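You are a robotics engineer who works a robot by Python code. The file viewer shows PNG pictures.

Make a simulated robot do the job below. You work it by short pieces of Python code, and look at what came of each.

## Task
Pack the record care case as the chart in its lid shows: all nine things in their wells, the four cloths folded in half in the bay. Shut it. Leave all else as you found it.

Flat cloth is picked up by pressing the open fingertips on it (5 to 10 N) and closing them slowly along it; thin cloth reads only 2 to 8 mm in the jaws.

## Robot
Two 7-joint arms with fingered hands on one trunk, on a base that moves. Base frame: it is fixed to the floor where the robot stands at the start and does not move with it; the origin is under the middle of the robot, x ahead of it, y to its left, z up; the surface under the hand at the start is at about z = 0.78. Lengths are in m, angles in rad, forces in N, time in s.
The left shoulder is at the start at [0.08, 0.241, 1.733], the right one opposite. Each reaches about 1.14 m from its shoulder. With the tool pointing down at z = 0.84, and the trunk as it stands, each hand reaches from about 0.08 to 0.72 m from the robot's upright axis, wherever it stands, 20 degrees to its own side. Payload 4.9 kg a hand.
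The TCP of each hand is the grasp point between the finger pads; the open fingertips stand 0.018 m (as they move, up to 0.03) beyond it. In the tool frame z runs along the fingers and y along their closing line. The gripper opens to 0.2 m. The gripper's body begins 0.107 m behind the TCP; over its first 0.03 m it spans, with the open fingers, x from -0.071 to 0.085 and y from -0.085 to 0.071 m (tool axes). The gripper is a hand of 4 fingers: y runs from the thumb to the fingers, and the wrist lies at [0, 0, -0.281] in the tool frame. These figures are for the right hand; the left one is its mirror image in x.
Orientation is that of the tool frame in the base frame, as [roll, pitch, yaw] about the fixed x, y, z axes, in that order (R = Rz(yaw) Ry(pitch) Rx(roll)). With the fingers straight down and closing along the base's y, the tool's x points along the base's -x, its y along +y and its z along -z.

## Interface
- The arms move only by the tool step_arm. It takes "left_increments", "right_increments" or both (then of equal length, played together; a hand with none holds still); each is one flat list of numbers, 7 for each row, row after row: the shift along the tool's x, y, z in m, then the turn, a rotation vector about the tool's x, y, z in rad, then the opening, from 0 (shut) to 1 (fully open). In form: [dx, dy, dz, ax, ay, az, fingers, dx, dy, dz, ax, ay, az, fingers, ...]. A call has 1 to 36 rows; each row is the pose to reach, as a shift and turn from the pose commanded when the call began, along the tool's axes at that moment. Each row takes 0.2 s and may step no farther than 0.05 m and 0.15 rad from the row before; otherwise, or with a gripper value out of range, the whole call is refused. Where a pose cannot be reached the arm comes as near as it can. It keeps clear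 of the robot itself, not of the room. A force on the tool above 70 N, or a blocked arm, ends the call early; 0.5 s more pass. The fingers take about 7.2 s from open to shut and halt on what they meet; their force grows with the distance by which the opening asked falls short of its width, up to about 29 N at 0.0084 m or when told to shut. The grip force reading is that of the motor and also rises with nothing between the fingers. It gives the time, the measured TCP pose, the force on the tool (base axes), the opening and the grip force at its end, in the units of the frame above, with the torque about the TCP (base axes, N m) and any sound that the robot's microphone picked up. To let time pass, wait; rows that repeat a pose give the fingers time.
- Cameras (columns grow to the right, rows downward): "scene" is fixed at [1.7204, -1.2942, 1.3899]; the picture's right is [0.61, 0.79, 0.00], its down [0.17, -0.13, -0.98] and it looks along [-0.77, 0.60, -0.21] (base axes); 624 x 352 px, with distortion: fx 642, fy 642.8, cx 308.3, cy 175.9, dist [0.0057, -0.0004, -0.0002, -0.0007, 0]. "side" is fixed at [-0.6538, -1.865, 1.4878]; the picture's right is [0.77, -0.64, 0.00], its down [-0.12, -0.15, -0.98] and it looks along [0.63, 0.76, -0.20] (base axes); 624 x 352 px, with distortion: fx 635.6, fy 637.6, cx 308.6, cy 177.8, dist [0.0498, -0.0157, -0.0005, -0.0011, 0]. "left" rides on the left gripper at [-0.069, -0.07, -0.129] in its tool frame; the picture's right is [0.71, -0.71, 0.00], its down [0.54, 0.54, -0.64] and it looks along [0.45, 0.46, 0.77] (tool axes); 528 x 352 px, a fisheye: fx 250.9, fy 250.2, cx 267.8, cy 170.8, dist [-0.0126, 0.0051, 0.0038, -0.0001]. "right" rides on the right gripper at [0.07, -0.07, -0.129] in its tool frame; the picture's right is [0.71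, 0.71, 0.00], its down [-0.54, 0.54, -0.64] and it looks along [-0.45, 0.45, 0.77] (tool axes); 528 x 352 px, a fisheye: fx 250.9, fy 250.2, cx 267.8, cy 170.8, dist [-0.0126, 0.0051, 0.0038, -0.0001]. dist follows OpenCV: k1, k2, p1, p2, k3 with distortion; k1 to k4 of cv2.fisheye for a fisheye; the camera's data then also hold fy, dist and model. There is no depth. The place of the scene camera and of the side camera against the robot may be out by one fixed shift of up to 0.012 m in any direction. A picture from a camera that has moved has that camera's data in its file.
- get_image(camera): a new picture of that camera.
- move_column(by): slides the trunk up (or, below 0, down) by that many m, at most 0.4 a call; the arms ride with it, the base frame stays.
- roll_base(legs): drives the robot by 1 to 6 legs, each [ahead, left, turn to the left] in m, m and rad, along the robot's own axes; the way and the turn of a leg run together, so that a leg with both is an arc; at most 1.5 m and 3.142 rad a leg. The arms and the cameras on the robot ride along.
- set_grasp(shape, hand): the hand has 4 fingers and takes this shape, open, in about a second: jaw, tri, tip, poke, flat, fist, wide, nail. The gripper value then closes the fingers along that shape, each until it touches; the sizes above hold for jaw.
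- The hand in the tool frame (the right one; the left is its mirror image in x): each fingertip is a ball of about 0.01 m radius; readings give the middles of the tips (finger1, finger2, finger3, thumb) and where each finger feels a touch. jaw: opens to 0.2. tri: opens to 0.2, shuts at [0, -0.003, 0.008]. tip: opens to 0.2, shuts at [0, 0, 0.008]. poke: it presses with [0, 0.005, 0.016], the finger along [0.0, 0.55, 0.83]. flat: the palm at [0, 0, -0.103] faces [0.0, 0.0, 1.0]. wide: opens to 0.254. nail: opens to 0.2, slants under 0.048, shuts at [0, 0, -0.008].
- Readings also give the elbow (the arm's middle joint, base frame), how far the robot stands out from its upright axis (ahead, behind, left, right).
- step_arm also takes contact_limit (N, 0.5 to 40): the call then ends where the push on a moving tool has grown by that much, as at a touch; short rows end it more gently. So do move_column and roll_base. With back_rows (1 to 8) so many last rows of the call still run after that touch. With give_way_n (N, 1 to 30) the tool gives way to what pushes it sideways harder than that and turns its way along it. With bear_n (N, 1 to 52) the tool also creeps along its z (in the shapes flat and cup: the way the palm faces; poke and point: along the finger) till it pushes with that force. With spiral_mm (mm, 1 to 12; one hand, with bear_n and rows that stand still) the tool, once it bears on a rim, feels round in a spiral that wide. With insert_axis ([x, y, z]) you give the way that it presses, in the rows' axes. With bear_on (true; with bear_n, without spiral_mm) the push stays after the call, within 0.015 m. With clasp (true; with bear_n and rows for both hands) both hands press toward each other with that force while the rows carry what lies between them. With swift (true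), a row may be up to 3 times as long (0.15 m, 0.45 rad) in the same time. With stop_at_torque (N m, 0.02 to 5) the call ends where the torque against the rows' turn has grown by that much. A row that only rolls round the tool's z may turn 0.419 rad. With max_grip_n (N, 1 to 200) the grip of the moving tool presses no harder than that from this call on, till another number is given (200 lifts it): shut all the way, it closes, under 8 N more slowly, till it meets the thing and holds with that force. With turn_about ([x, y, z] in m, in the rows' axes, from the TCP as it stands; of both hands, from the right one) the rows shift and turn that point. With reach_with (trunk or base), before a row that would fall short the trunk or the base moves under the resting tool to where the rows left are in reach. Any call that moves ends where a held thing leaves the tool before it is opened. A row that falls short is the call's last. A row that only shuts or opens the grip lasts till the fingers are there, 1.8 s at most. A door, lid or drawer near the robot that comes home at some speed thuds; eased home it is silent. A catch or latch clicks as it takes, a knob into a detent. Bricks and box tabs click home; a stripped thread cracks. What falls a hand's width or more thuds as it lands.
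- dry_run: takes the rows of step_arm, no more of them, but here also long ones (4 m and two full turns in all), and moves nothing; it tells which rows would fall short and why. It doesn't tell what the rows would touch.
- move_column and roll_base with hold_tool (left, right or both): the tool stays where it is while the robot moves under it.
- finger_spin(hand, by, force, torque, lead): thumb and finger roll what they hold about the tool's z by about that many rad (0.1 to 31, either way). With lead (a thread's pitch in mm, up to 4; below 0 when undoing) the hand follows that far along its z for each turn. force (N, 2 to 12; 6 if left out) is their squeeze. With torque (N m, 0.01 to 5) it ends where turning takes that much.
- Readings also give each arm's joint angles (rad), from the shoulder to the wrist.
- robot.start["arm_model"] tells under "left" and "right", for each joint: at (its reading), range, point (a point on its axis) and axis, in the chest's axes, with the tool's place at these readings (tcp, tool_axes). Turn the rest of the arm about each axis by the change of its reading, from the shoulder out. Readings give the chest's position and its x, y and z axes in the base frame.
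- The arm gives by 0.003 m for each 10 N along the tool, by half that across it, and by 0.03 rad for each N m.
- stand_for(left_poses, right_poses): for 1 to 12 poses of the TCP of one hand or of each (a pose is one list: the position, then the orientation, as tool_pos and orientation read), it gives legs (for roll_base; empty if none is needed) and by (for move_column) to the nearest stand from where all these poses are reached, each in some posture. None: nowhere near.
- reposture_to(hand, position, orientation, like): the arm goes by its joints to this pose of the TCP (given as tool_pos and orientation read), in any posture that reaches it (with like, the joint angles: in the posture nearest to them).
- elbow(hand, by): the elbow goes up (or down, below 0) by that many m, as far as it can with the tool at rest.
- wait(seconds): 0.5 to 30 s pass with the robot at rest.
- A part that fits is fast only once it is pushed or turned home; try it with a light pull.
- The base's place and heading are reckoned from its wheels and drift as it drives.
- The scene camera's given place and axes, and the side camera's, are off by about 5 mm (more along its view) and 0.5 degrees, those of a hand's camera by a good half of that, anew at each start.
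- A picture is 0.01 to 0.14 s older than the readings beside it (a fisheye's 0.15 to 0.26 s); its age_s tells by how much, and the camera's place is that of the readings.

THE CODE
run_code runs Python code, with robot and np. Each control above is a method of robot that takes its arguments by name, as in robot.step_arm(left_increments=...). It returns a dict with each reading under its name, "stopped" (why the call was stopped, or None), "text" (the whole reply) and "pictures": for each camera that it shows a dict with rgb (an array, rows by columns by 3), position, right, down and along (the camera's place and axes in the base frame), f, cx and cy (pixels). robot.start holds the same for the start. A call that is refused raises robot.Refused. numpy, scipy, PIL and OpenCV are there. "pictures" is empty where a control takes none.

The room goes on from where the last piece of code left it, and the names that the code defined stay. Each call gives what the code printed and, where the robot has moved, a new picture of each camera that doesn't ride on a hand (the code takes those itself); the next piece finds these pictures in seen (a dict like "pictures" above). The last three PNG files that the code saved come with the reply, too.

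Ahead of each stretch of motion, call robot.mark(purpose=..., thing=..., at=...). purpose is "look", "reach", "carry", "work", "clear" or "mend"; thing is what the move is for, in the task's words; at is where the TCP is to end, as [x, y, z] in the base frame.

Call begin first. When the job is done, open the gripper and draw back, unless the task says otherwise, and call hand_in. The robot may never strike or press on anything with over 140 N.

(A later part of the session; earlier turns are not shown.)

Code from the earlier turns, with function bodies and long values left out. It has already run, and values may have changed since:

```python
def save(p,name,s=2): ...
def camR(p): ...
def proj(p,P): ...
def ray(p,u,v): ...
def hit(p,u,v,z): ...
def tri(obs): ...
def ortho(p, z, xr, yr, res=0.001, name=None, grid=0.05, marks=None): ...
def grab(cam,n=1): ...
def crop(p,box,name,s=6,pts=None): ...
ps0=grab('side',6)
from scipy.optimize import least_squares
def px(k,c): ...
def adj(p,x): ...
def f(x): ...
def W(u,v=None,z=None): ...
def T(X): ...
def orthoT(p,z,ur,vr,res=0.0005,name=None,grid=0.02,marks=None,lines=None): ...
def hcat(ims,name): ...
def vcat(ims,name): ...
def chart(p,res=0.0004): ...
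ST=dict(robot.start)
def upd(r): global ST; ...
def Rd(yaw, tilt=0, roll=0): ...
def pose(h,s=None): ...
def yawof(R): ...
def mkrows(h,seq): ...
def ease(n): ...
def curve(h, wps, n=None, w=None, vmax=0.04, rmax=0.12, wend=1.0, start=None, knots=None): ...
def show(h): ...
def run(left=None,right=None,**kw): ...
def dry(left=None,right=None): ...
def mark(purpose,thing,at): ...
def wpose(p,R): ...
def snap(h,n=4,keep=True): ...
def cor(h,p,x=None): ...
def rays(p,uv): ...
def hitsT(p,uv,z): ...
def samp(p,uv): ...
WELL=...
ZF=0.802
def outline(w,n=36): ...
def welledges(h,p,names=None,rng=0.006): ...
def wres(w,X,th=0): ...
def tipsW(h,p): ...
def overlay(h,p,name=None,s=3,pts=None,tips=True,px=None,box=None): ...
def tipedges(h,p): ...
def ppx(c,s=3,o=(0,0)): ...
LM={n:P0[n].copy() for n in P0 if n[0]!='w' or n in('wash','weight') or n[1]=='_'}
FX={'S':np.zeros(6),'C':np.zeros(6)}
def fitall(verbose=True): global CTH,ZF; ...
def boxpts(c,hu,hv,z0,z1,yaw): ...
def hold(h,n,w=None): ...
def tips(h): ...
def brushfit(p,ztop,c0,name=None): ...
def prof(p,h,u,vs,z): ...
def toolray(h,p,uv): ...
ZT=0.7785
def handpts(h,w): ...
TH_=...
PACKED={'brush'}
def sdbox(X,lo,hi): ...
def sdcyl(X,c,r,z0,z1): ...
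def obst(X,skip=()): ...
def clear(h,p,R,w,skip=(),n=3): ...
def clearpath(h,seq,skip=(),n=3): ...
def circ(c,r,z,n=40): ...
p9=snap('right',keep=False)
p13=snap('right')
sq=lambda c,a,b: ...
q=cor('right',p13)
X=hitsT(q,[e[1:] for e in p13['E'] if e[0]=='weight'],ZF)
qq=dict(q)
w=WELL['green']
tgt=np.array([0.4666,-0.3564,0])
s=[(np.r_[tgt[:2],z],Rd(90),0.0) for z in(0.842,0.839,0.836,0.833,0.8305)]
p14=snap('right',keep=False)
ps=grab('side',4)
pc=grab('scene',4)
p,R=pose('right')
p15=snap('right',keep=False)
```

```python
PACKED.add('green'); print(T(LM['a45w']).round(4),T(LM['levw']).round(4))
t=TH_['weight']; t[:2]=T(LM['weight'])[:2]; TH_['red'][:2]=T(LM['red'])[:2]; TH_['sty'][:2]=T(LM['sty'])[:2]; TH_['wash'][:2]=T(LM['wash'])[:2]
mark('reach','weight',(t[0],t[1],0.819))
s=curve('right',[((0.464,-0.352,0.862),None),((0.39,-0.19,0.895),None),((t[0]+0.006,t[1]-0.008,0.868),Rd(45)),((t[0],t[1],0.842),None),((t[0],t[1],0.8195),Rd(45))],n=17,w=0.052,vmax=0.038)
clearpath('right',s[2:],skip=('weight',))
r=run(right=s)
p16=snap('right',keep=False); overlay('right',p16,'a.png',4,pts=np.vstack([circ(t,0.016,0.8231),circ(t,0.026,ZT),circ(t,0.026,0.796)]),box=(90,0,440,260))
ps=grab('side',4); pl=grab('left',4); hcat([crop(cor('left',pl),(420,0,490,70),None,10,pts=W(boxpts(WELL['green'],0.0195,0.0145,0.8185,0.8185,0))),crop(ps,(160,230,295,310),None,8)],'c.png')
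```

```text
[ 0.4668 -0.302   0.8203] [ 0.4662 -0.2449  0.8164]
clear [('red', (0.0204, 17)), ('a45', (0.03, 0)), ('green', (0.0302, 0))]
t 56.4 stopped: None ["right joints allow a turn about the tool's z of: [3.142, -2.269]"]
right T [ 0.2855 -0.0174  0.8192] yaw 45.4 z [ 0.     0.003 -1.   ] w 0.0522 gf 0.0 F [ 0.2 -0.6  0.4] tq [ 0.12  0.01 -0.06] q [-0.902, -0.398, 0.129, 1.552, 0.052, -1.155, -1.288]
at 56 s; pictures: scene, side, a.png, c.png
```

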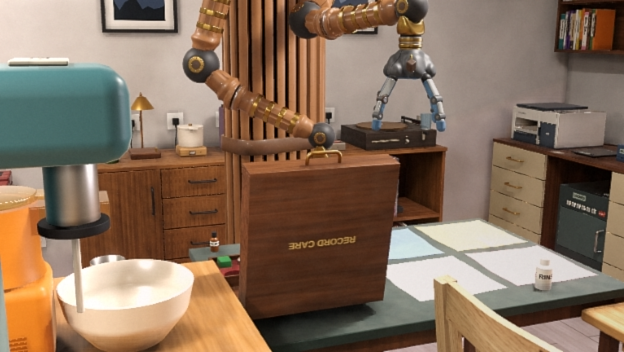

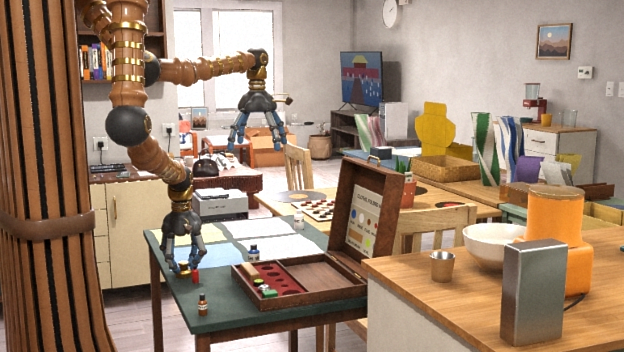

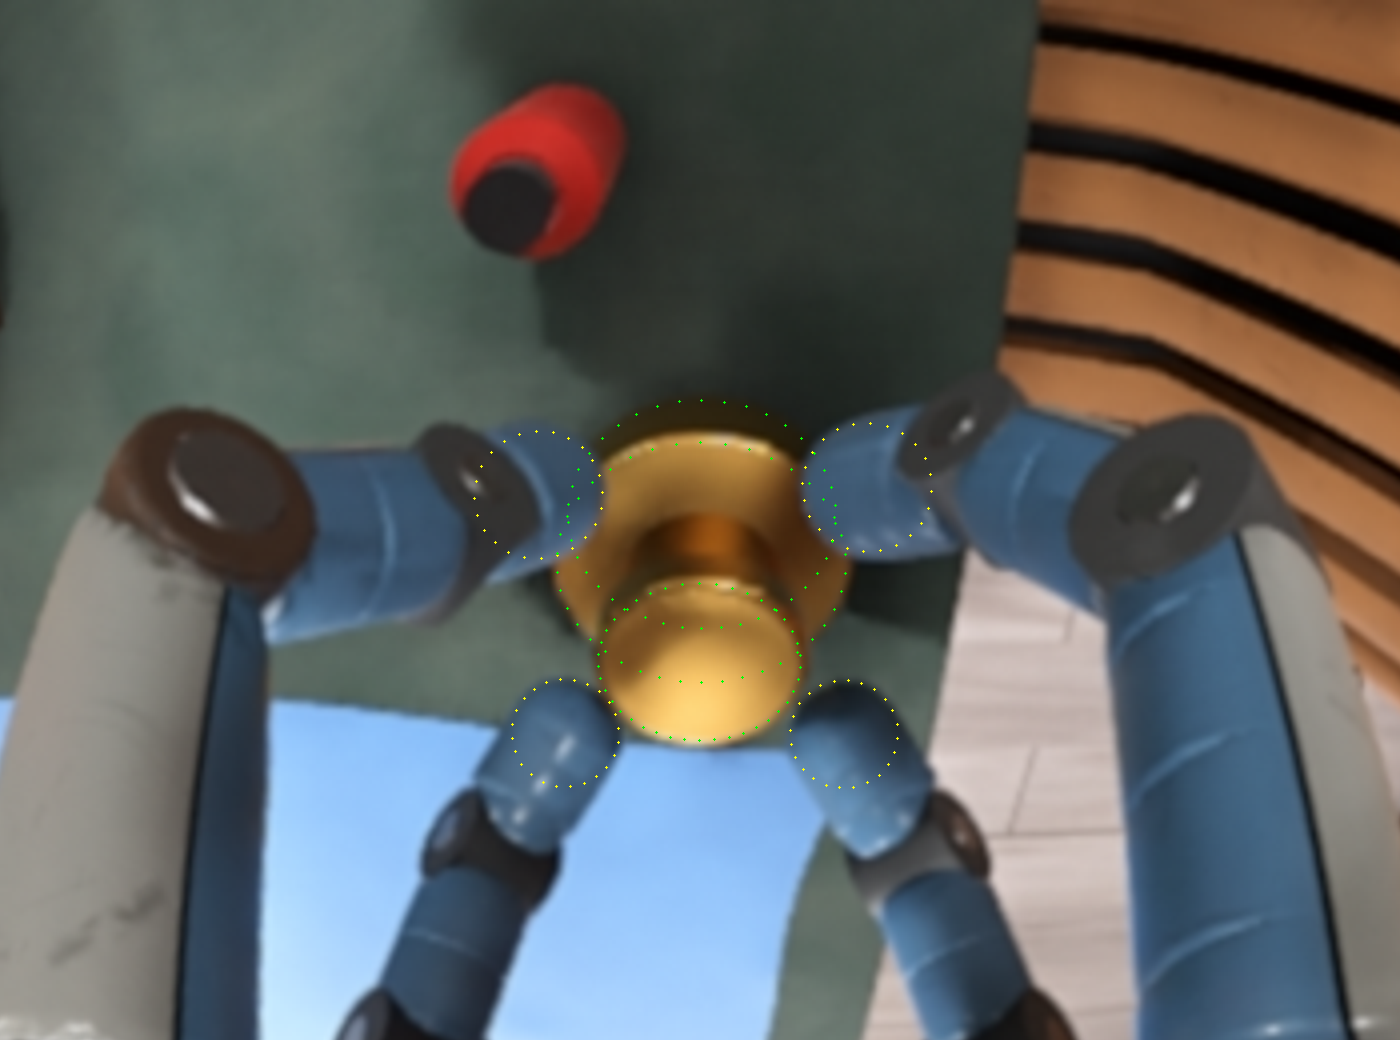

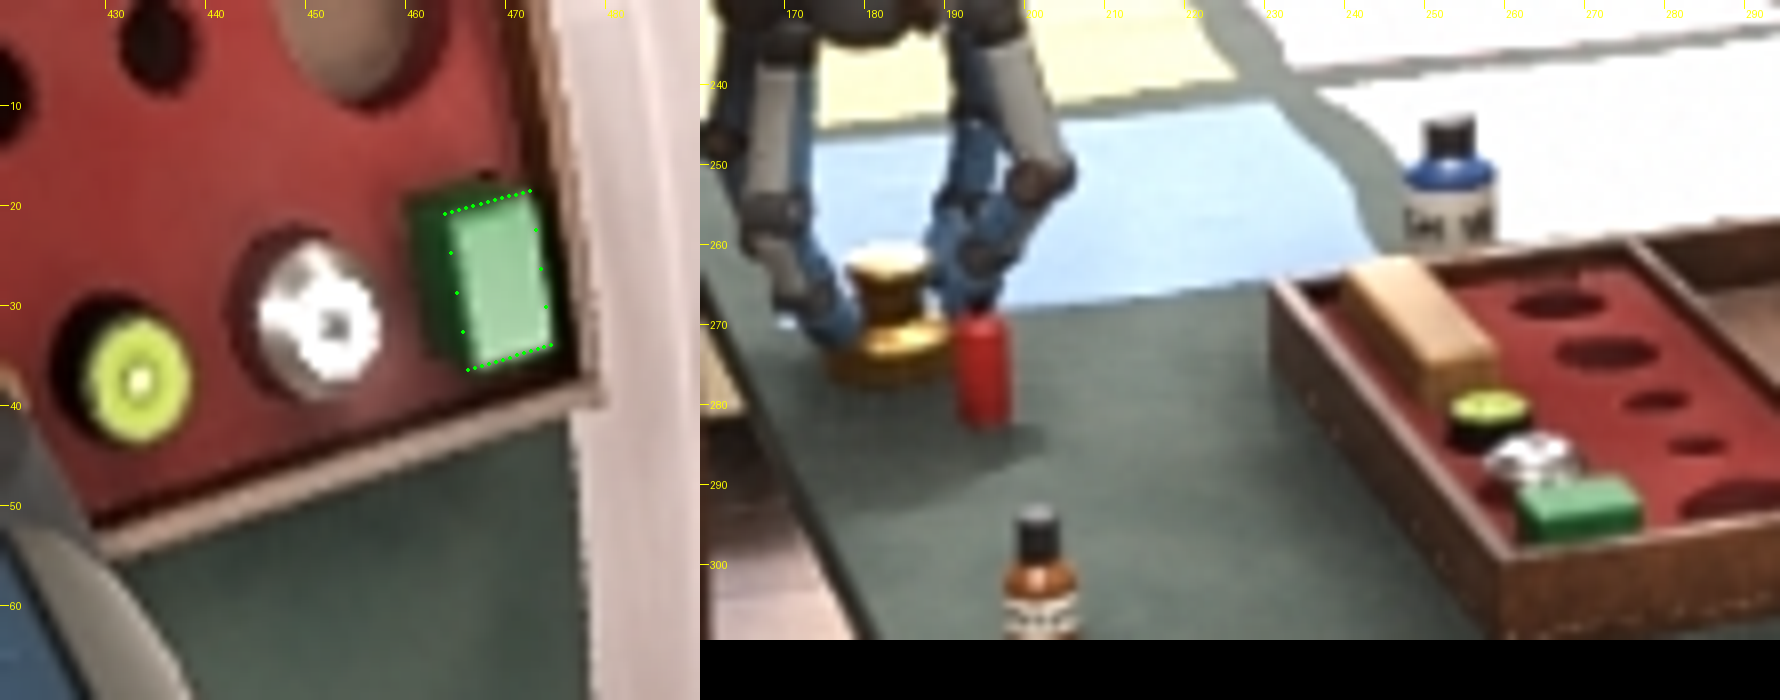

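```python
ZB=0.787
p,R=pose('right'); p=np.array([0.2857,-0.0172,0.8182])
r=run(right=[(p,R,0.045/0.2),(p,R,0),(p,R,0)],max_grip_n=15); tips('right'); zg=pose('right')[0][2]
assert 0.015<ST['right_gripper_width']<0.034
w=WELL['weight']; mark('carry','weight',(w[0],w[1],0.827))
s=curve('right',[((0.291,-0.02,0.868),None),((0.40,-0.15,0.912),None),((0.522,-0.325,0.888),Rd(45)),((w[0]+0.0005,w[1],0.851),Rd(45))],n=18,vmax=0.036)
r=run(right=s); tips('right')
p17=snap('right'); p17['E']=welledges('right',p17,['weight'],rng=0.004)
dz=pose('right')[0][2]-zg; c=pose('right')[0]
overlay('right',p17,'a.png',5,pts=np.vstack([circ(c,0.016,0.8231+dz),circ(c,0.026,ZT+dz),circ(c,0.026,0.793+dz),circ(w,w[2],ZF,80)]),px=[e[1:] for e in p17['E']],tips=False,box=(110,20,420,250))
```

```text
t 58.5 stopped: None ['right_touch: [[0.0168, -0.0007, 0.0077], [0.0004, 0.014, 0.0075], [-0.0147, -0.0005, 0.0083], [-0.0012, -0.0159, 0.0071]]', "right joints allow a turn about the tool's z of: [3.142, -2.269]"]
right T [ 0.2856 -0.018   0.8176] yaw 45.3 z [ 0.002  0.001 -1.   ] w 0.0273 gf 15.1 F [0.6 0.4 1.3] tq [-0.02  0.04 -0.06] q [-0.901, -0.398, 0.131, 1.546, 0.052, -1.152, -1.286]
tips [[0.0219, -0.0005, 0.0088], [-0.0007, 0.0208, 0.0078], [-0.0212, -0.0001, 0.0079], [-0.0009, -0.0227, 0.0064]]
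t 63.4 stopped: None ['right_touch: [[0.0161, -0.0007, 0.007], [-0.001, 0.0139, 0.0071], [-0.0148, -0.0003, 0.0078], [0.0005, -0.016, 0.0071]]', "right joints allow a turn about the tool's z of: [5.585, -1.571]"]
right T [ 0.5346 -0.3445  0.8507] yaw 44.8 z [-0.001  0.007 -1.   ] w 0.0269 gf 15.2 F [-0.3  0.4 -4. ] tq [-0.12  0.04 -0.03] q [-1.147, -0.473, 1.127, 1.351, 0.464, -1.175, -2.164]
tips [[0.0218, -0.0002, 0.0079], [-0.0007, 0.0208, 0.0078], [-0.0212, -0.0001, 0.0079], [-0.0009, -0.0227, 0.0064]]
at 63 s; pictures: scene, side, a.png
```

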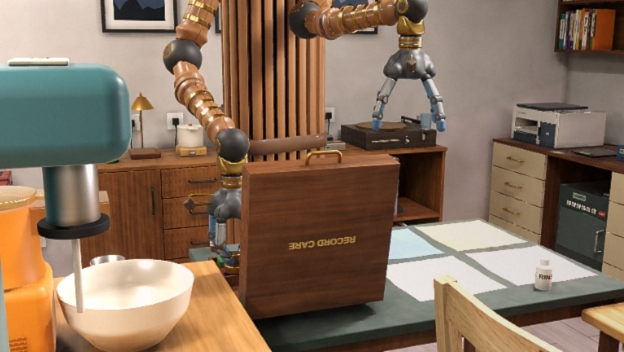

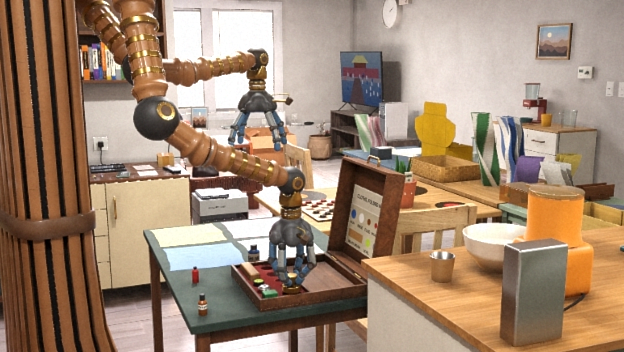

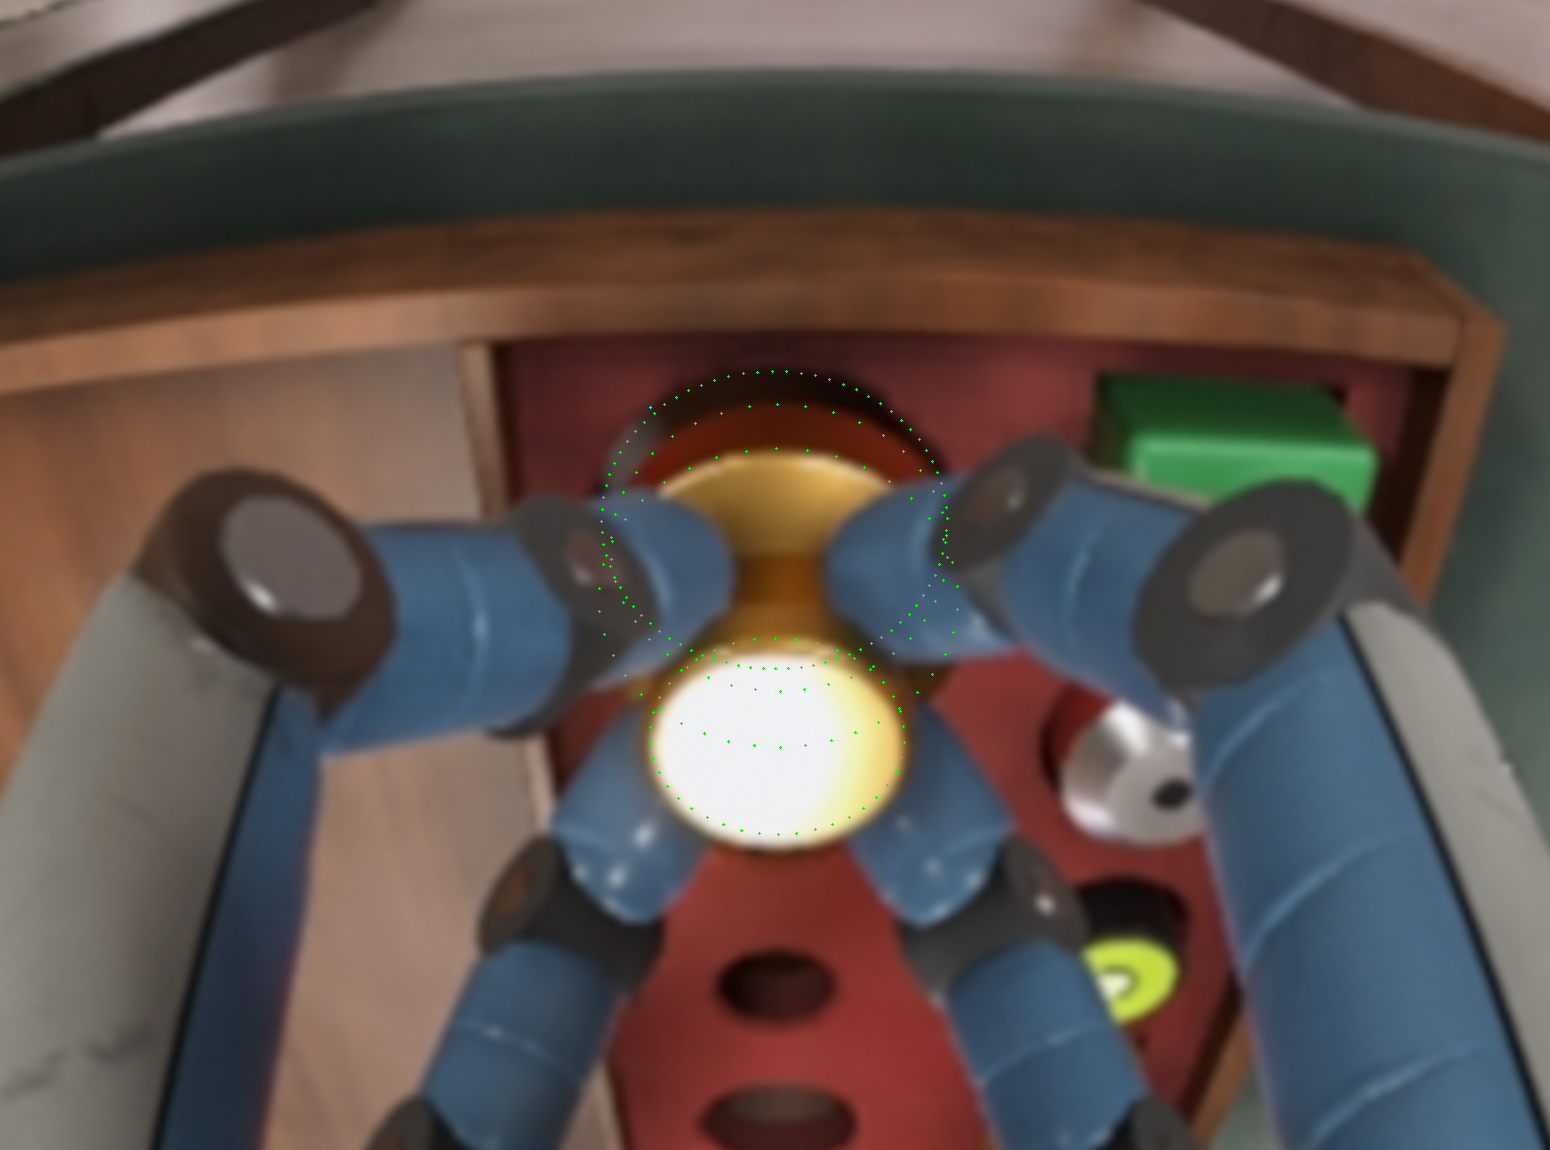

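```python
p,R=pose('right'); tgt=np.array([0.5354,-0.3440,0])
s=[(np.r_[tgt[:2],z],Rd(45),0.0) for z in(0.847,0.843,0.839,0.834,0.83,0.8265)]
r=run(right=s,contact_limit=7)
tips('right')
p18=snap('right',keep=False); overlay('right',p18,'a.png',5,tips=False,box=(110,20,420,250))
t=TH_['red']
overlay('right',p9,'b.png',8,tips=False,box=(230,160,330,280),pts=np.vstack([circ(t,0.0095,0.818,20),circ(t,0.0095,ZT,20),circ(t,0.005,0.828,12)]))
```

```text
t 65.1 stopped: None ['right_touch: [[0.0149, -0.0014, 0.0074], [-0.0002, 0.0143, 0.0074], [-0.015, 0.0001, 0.0082], [-0.0003, -0.0157, 0.0068]]', "right joints allow a turn about the tool's z of: [5.585, -1.571]"]
right T [ 0.5352 -0.3445  0.8263] yaw 44.8 z [ 0.004 -0.004 -1.   ] w 0.0266 gf 14.5 F [ 0.4  1.3 -3.8] tq [-0.11  0.17 -0.02] q [-1.194, -0.449, 1.161, 1.265, 0.449, -1.114, -2.173]
tips [[0.0225, 0.0004, 0.008], [-0.0007, 0.0208, 0.0078], [-0.021, -0.0005, 0.0079], [-0.0009, -0.0227, 0.0064]]
at 65 s; pictures: scene, side, a.png, b.png
```

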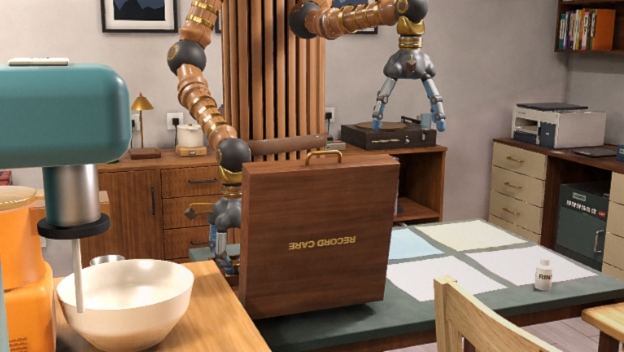

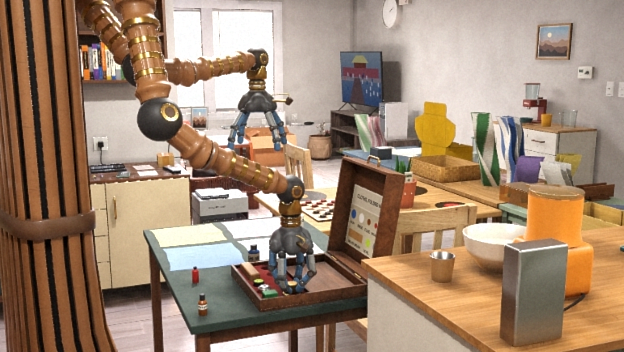

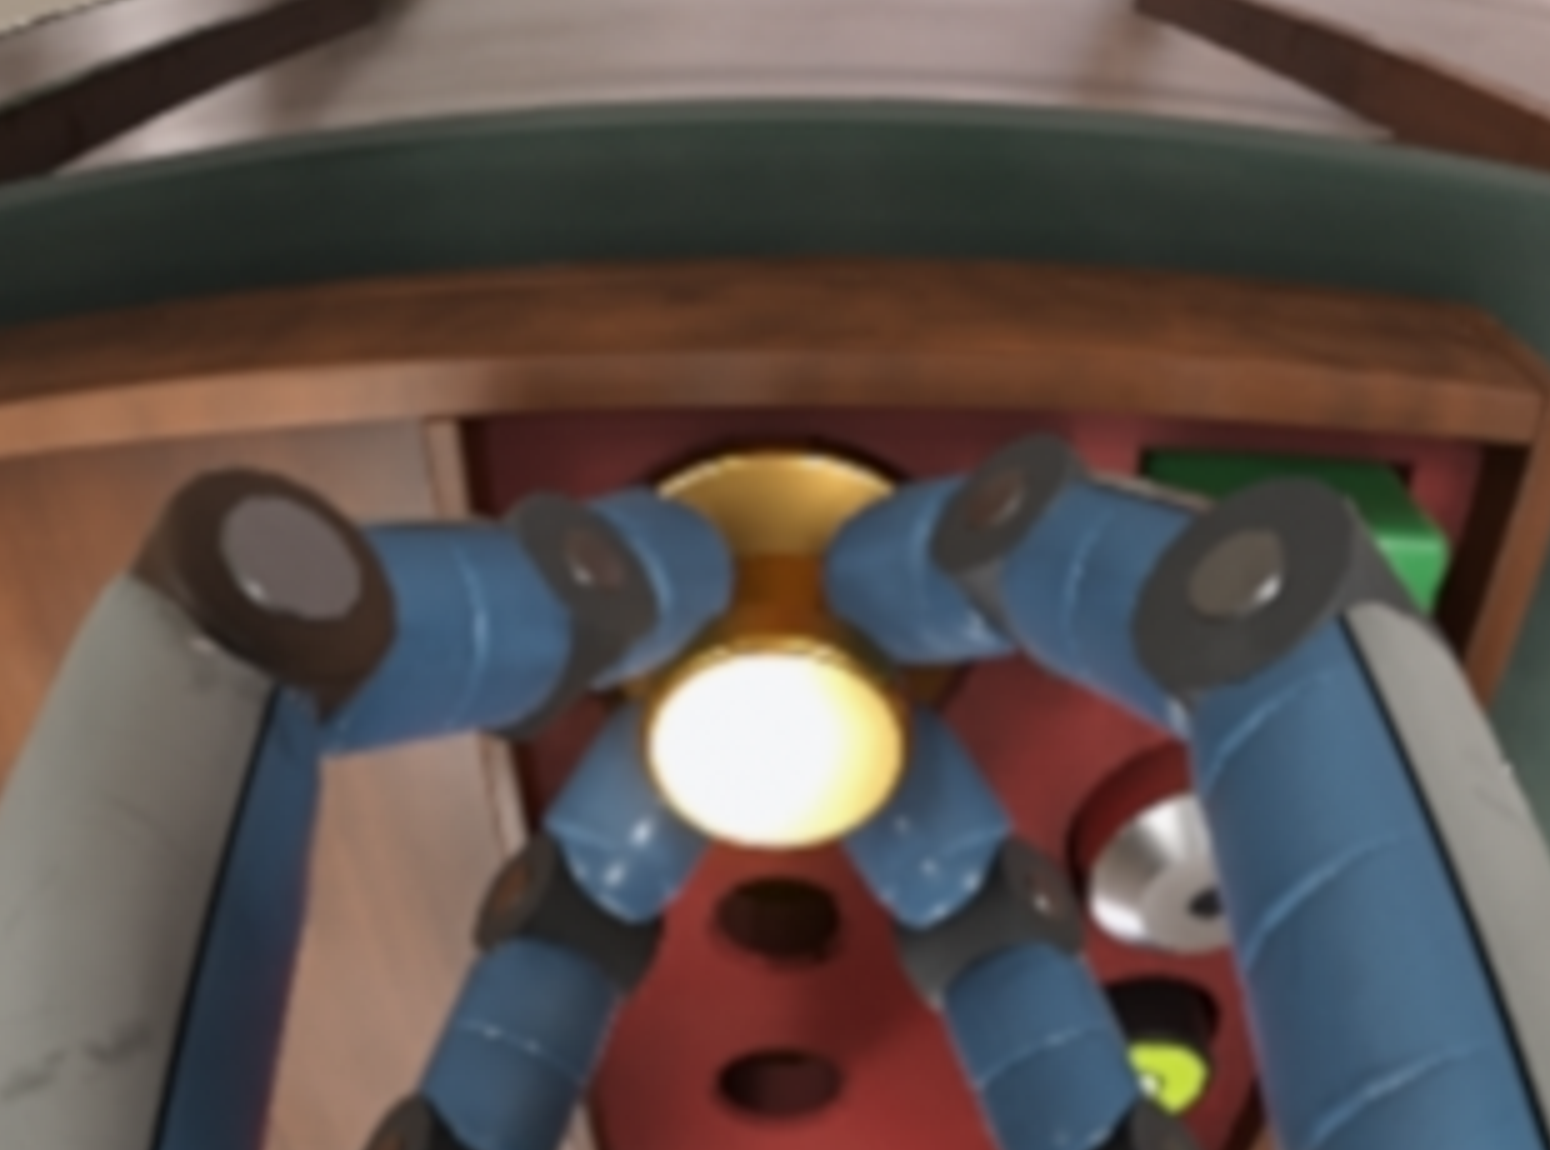

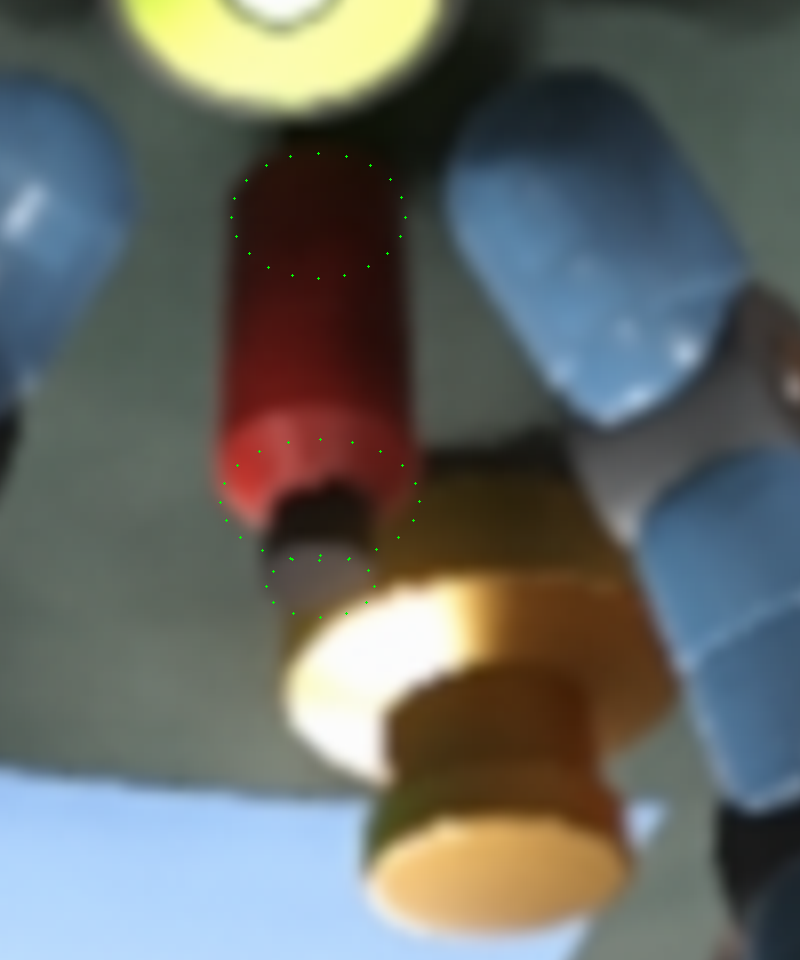

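```python
mark('clear','weight',(0.535,-0.344,0.865))
p,R=pose('right')
r=run(right=[(p,R,0.046/0.2)]); PACKED.add('weight')
t=TH_['red']; t[:2]=(0.3079,-0.0922)
mark('reach','red stylus brush',(t[0],t[1],0.816))
s=curve('right',[((0.533,-0.342,0.862),None),((0.43,-0.225,0.892),None),((t[0]+0.006,t[1]-0.007,0.868),Rd(45)),((t[0],t[1],0.843),None),((t[0],t[1],0.816),Rd(45))],n=16,w=0.04,vmax=0.038)
clearpath('right',s[1:],skip=('red',))
r=run(right=s)
p19=snap('right',keep=False); overlay('right',p19,'a.png',5,pts=np.vstack([circ(t,0.0095,0.814,20),circ(t,0.0095,ZT,20),circ(t,0.005,0.827,12)]),box=(110,20,420,250))
ps=grab('side',4); crop(ps,(160,230,315,320),'c.png',8)
```

```text
t 66.8 stopped: None ["right joints allow a turn about the tool's z of: [5.585, -1.571]"]
right T [ 0.5354 -0.3448  0.8269] yaw 44.8 z [ 0.003 -0.006 -1.   ] w 0.0462 gf 0.2 F [0.1 0.6 0.6] tq [-0.05  0.13 -0.05] q [-1.194, -0.449, 1.161, 1.267, 0.449, -1.115, -2.171]
clear [('weight', (0.0083, 0)), ('green', (0.026, 0)), ('rwall', (0.0264, 0))]
t 70.9 stopped: None ["right joints allow a turn about the tool's z of: [2.793, -2.269]"]
right T [ 0.3068 -0.0923  0.8177] yaw 45.2 z [ 0.001 -0.001 -1.   ] w 0.0413 gf 0.0 F [-0.7 -1.   1.6] tq [ 0.26 -0.07 -0.06] q [-0.826, -0.489, 0.202, 1.59, 0.101, -1.112, -1.445]
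at 71 s; pictures: scene, side, a.png, c.png
```

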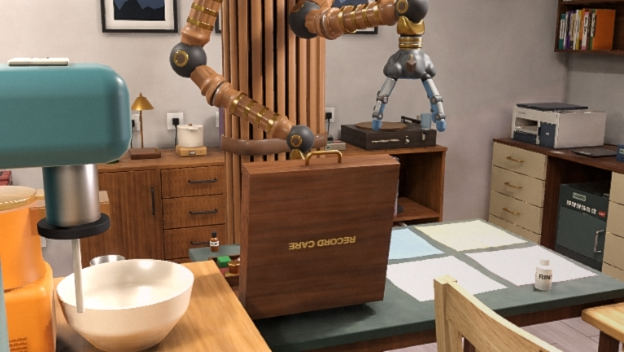

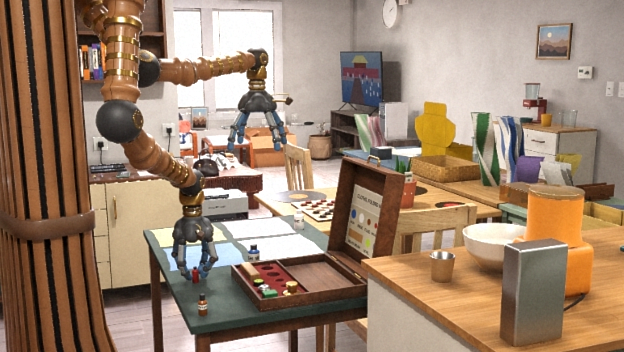

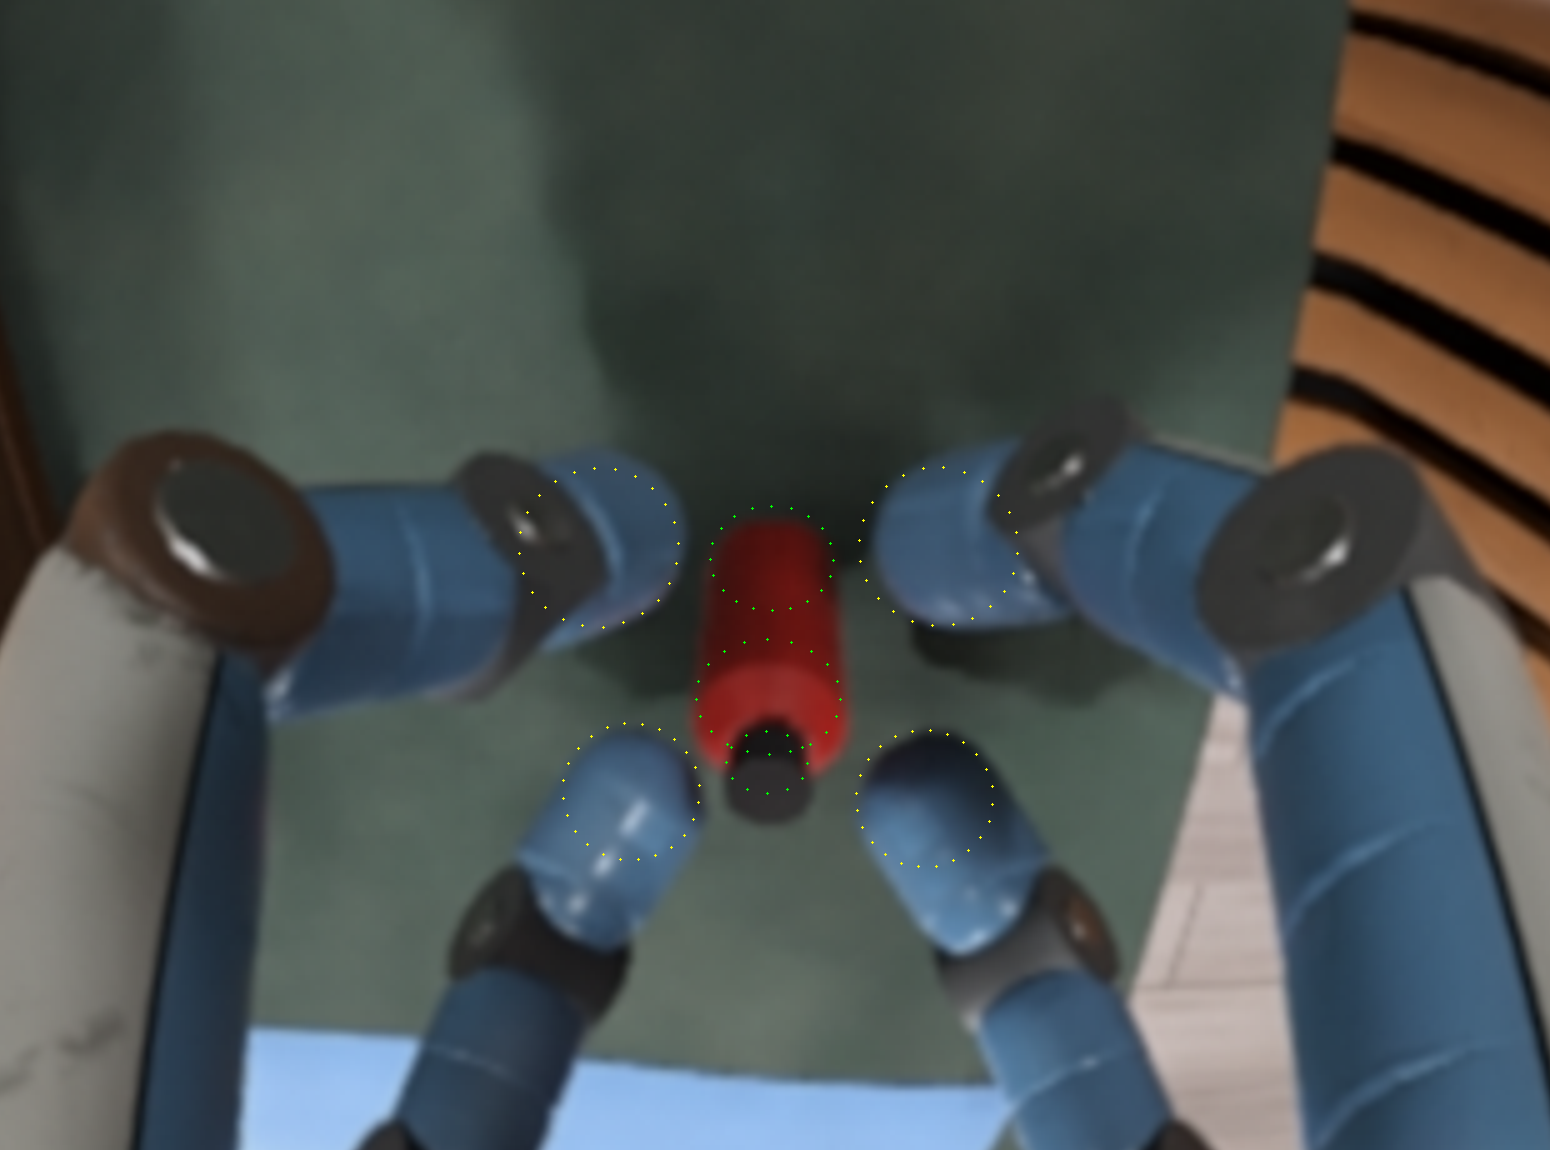

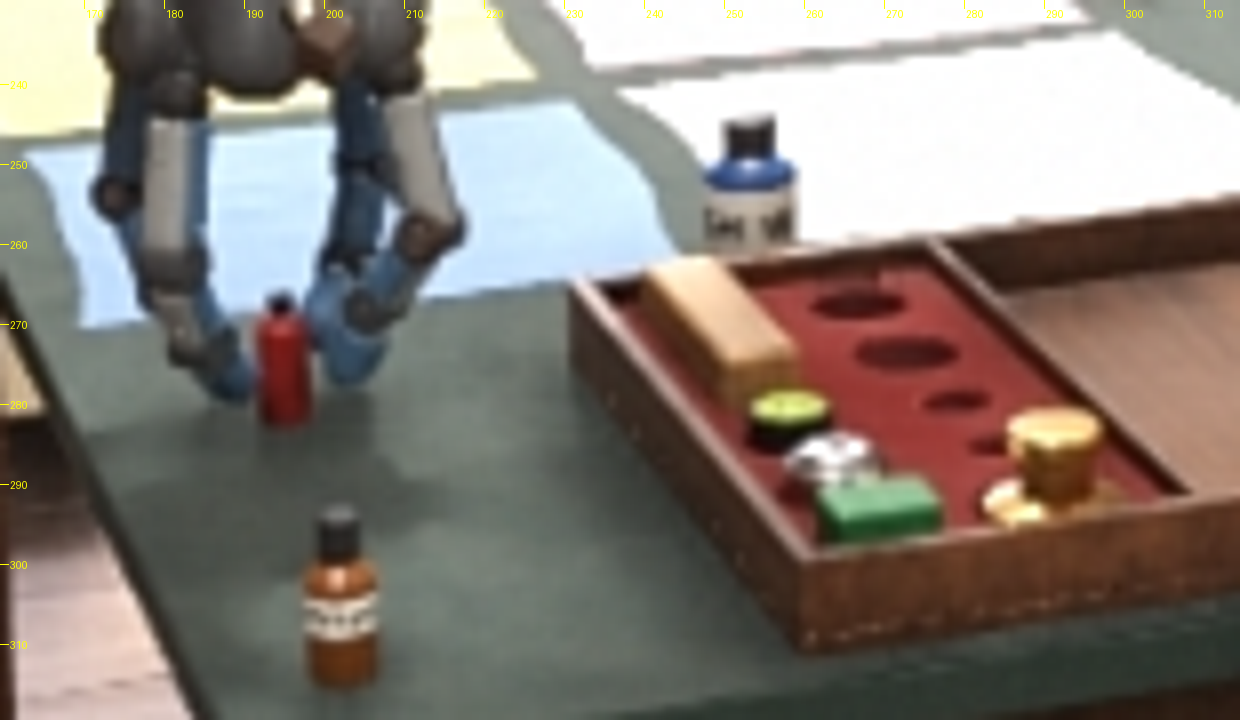

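```python
p,R=pose('right'); p=np.array([0.3078,-0.0913,0.8162])
r=run(right=[(p,R,0.036/0.2),(p,R,0),(p,R,0)],max_grip_n=9); tips('right'); zg=pose('right')[0][2]
assert 0.010<ST['right_gripper_width']<0.024
w=WELL['red']; mark('carry','red stylus brush',(w[0],w[1],0.826))
s=curve('right',[((0.312,-0.095,0.86),None),((0.42,-0.185,0.902),None),((0.526,-0.272,0.884),Rd(45)),((w[0],w[1],0.85),Rd(45))],n=15,vmax=0.036)
r=run(right=s); tips('right')
p20=snap('right',keep=False)
dz=pose('right')[0][2]-zg; c=pose('right')[0]
overlay('right',p20,'a.png',8,pts=np.vstack([circ(c,0.0098,0.816+dz,20),circ(c,0.0098,ZT+dz,20),circ(c,0.005,0.829+dz,12),circ(w,w[2],ZF,50)]),tips=False,box=(180,70,360,210))
ps=grab('side',4); pl=grab('left',4); hcat([crop(cor('left',pl),(390,0,490,70),None,8),crop(ps,(240,240,315,310),None,10)],'c.png')
```

```text
t 73.0 stopped: None ['right_touch: [[0.0109, -0.0004, 0.0103], [-0.0004, 0.0086, 0.0085], [-0.009, 0.0, 0.009], [0.0007, -0.0109, 0.0076]]', "right joints allow a turn about the tool's z of: [2.793, -2.269]"]
right T [ 0.3076 -0.091   0.8152] yaw 45.2 z [ 0.001 -0.001 -1.   ] w 0.0143 gf 9.3 F [-1.5  0.   0.9] tq [ 0.02 -0.25 -0.1 ] q [-0.826, -0.483, 0.204, 1.58, 0.101, -1.107, -1.445]
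tips [[0.0184, 0.0008, 0.0099], [0.0004, 0.0171, 0.0083], [-0.0159, 0.0011, 0.0086], [-0.0002, -0.0184, 0.0081]]
t 76.8 stopped: None ['right_touch: [[0.011, -0.0021, 0.0096], [-0.0004, 0.0088, 0.0071], [-0.0092, -0.001, 0.0081], [0.0014, -0.0112, 0.0079]]', "right joints allow a turn about the tool's z of: [5.411, -1.571]"]
right T [ 0.5359 -0.2799  0.8487] yaw 45.2 z [-0.004  0.004 -1.   ] w 0.014 gf 8.4 F [-1.1 -1.   0.3] tq [ 0.22 -0.18 -0.07] q [-1.072, -0.346, 1.094, 1.379, 0.326, -1.232, -2.155]
tips [[0.0178, -0.0004, 0.0101], [-0.0003, 0.0163, 0.0071], [-0.0162, -0.0004, 0.0093], [-0.0002, -0.0184, 0.0081]]
at 77 s; pictures: scene, side, a.png, c.png
```

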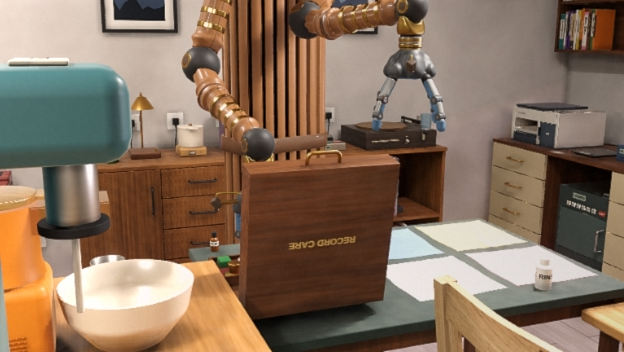

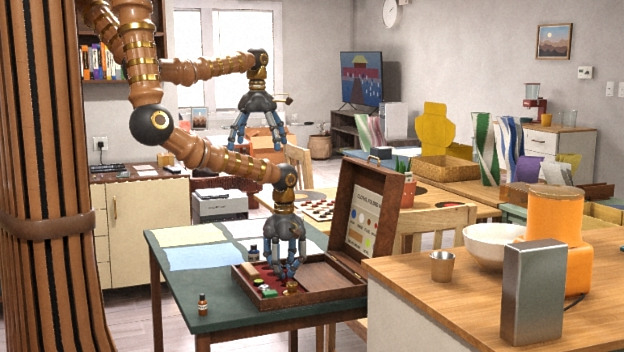

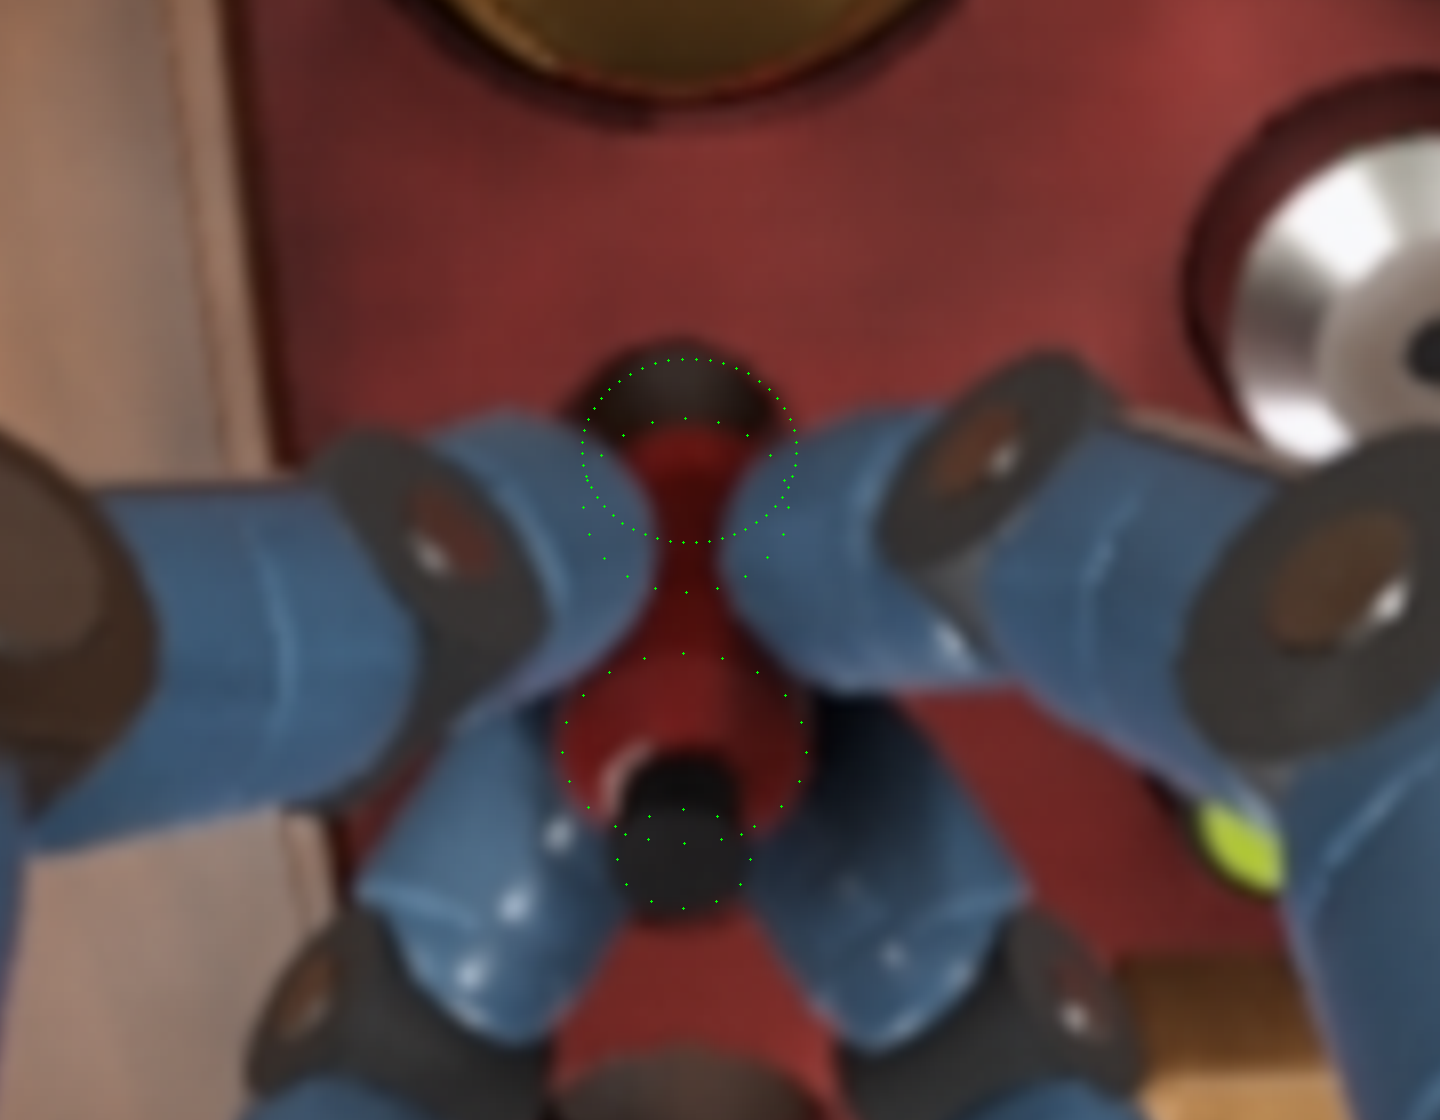

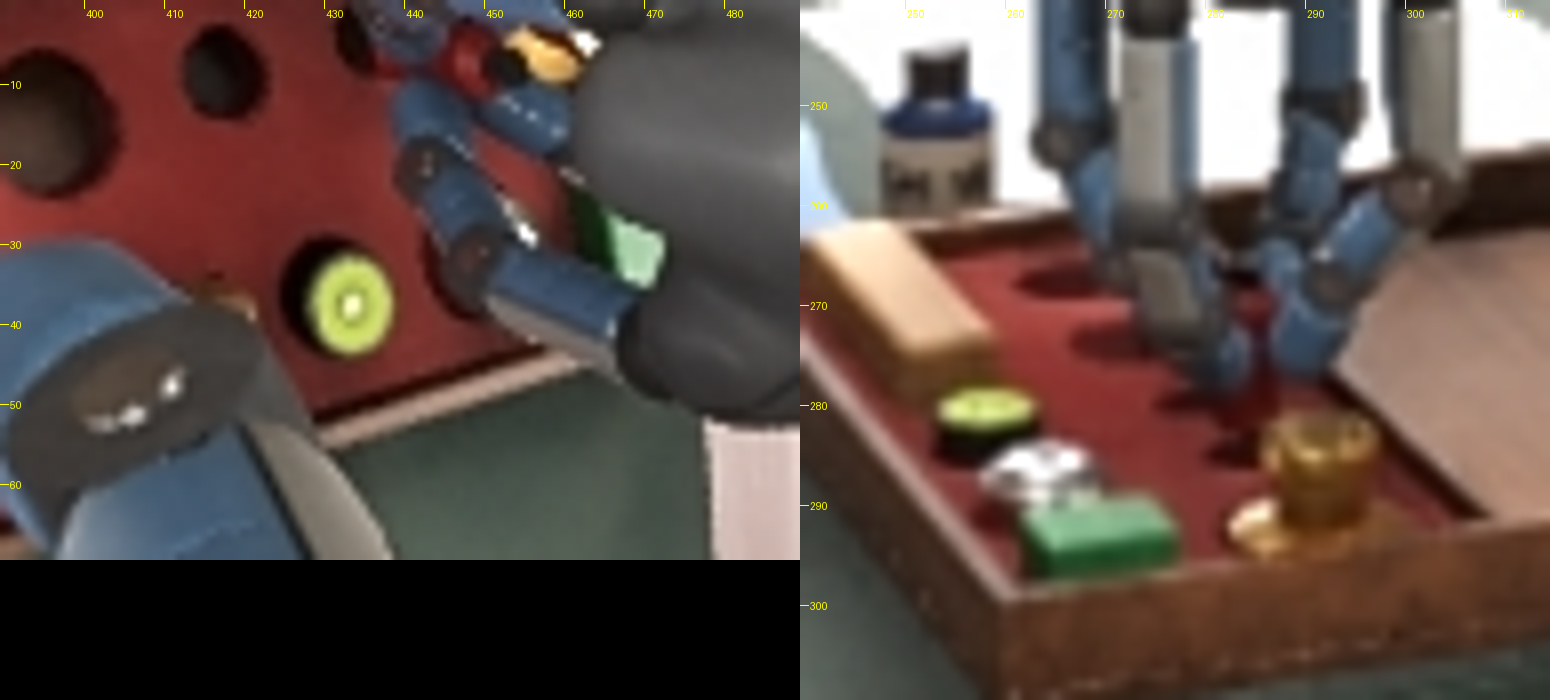

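```python
p,R=pose('right'); tgt=p+[0.0006,-0.0006,0]
s=[(np.r_[tgt[:2],z],Rd(45),0.0) for z in(0.845,0.841,0.837,0.832,0.828,0.8245)]
r=run(right=s,contact_limit=5)
tips('right')
p21=snap('right',keep=False); overlay('right',p21,'a.png',8,tips=False,box=(180,70,360,210))
t=TH_['sty']
q=adj(ps0,FX['S']); 
crop(q,(190,288,214,320),'b.png',24,pts=W(np.vstack([circ(t,0.012,0.816,20),circ(t,0.012,ZT,20),circ(t,0.007,0.8366,12)])))
```

```text
t 78.3 stopped: stopped in row 5 (right hand): the force on the tool changed by as much as was asked; the commanded pose now lies on the row's line, as far along as the tool got ['right_touch: [[0.0105, -0.0003, 0.0095], [-0.0004, 0.0087, 0.0077], [-0.0092, -0.0007, 0.0093], [0.0009, -0.0111, 0.008]]', "right joints allow a turn about the tool's z of: [5.411, -1.571]", "stopped in row 5 (right hand): the force on the tool changed by as much as was asked; the commanded pose now lies on the row's line, as far along as the tool got"]
right T [ 0.5365 -0.2812  0.8357] yaw 44.7 z [ 0.005  0.    -1.   ] w 0.014 gf 8.8 F [-0.   0.4  0. ] tq [ 0.08  0.1  -0.06] q [-1.084, -0.332, 1.112, 1.335, 0.316, -1.194, -2.159]
tips [[0.0178, -0.0004, 0.0101], [-0.0003, 0.0163, 0.0071], [-0.0162, -0.0004, 0.0093], [-0.0002, -0.0184, 0.0081]]
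at 78 s; pictures: scene, side, a.png, b.png
```

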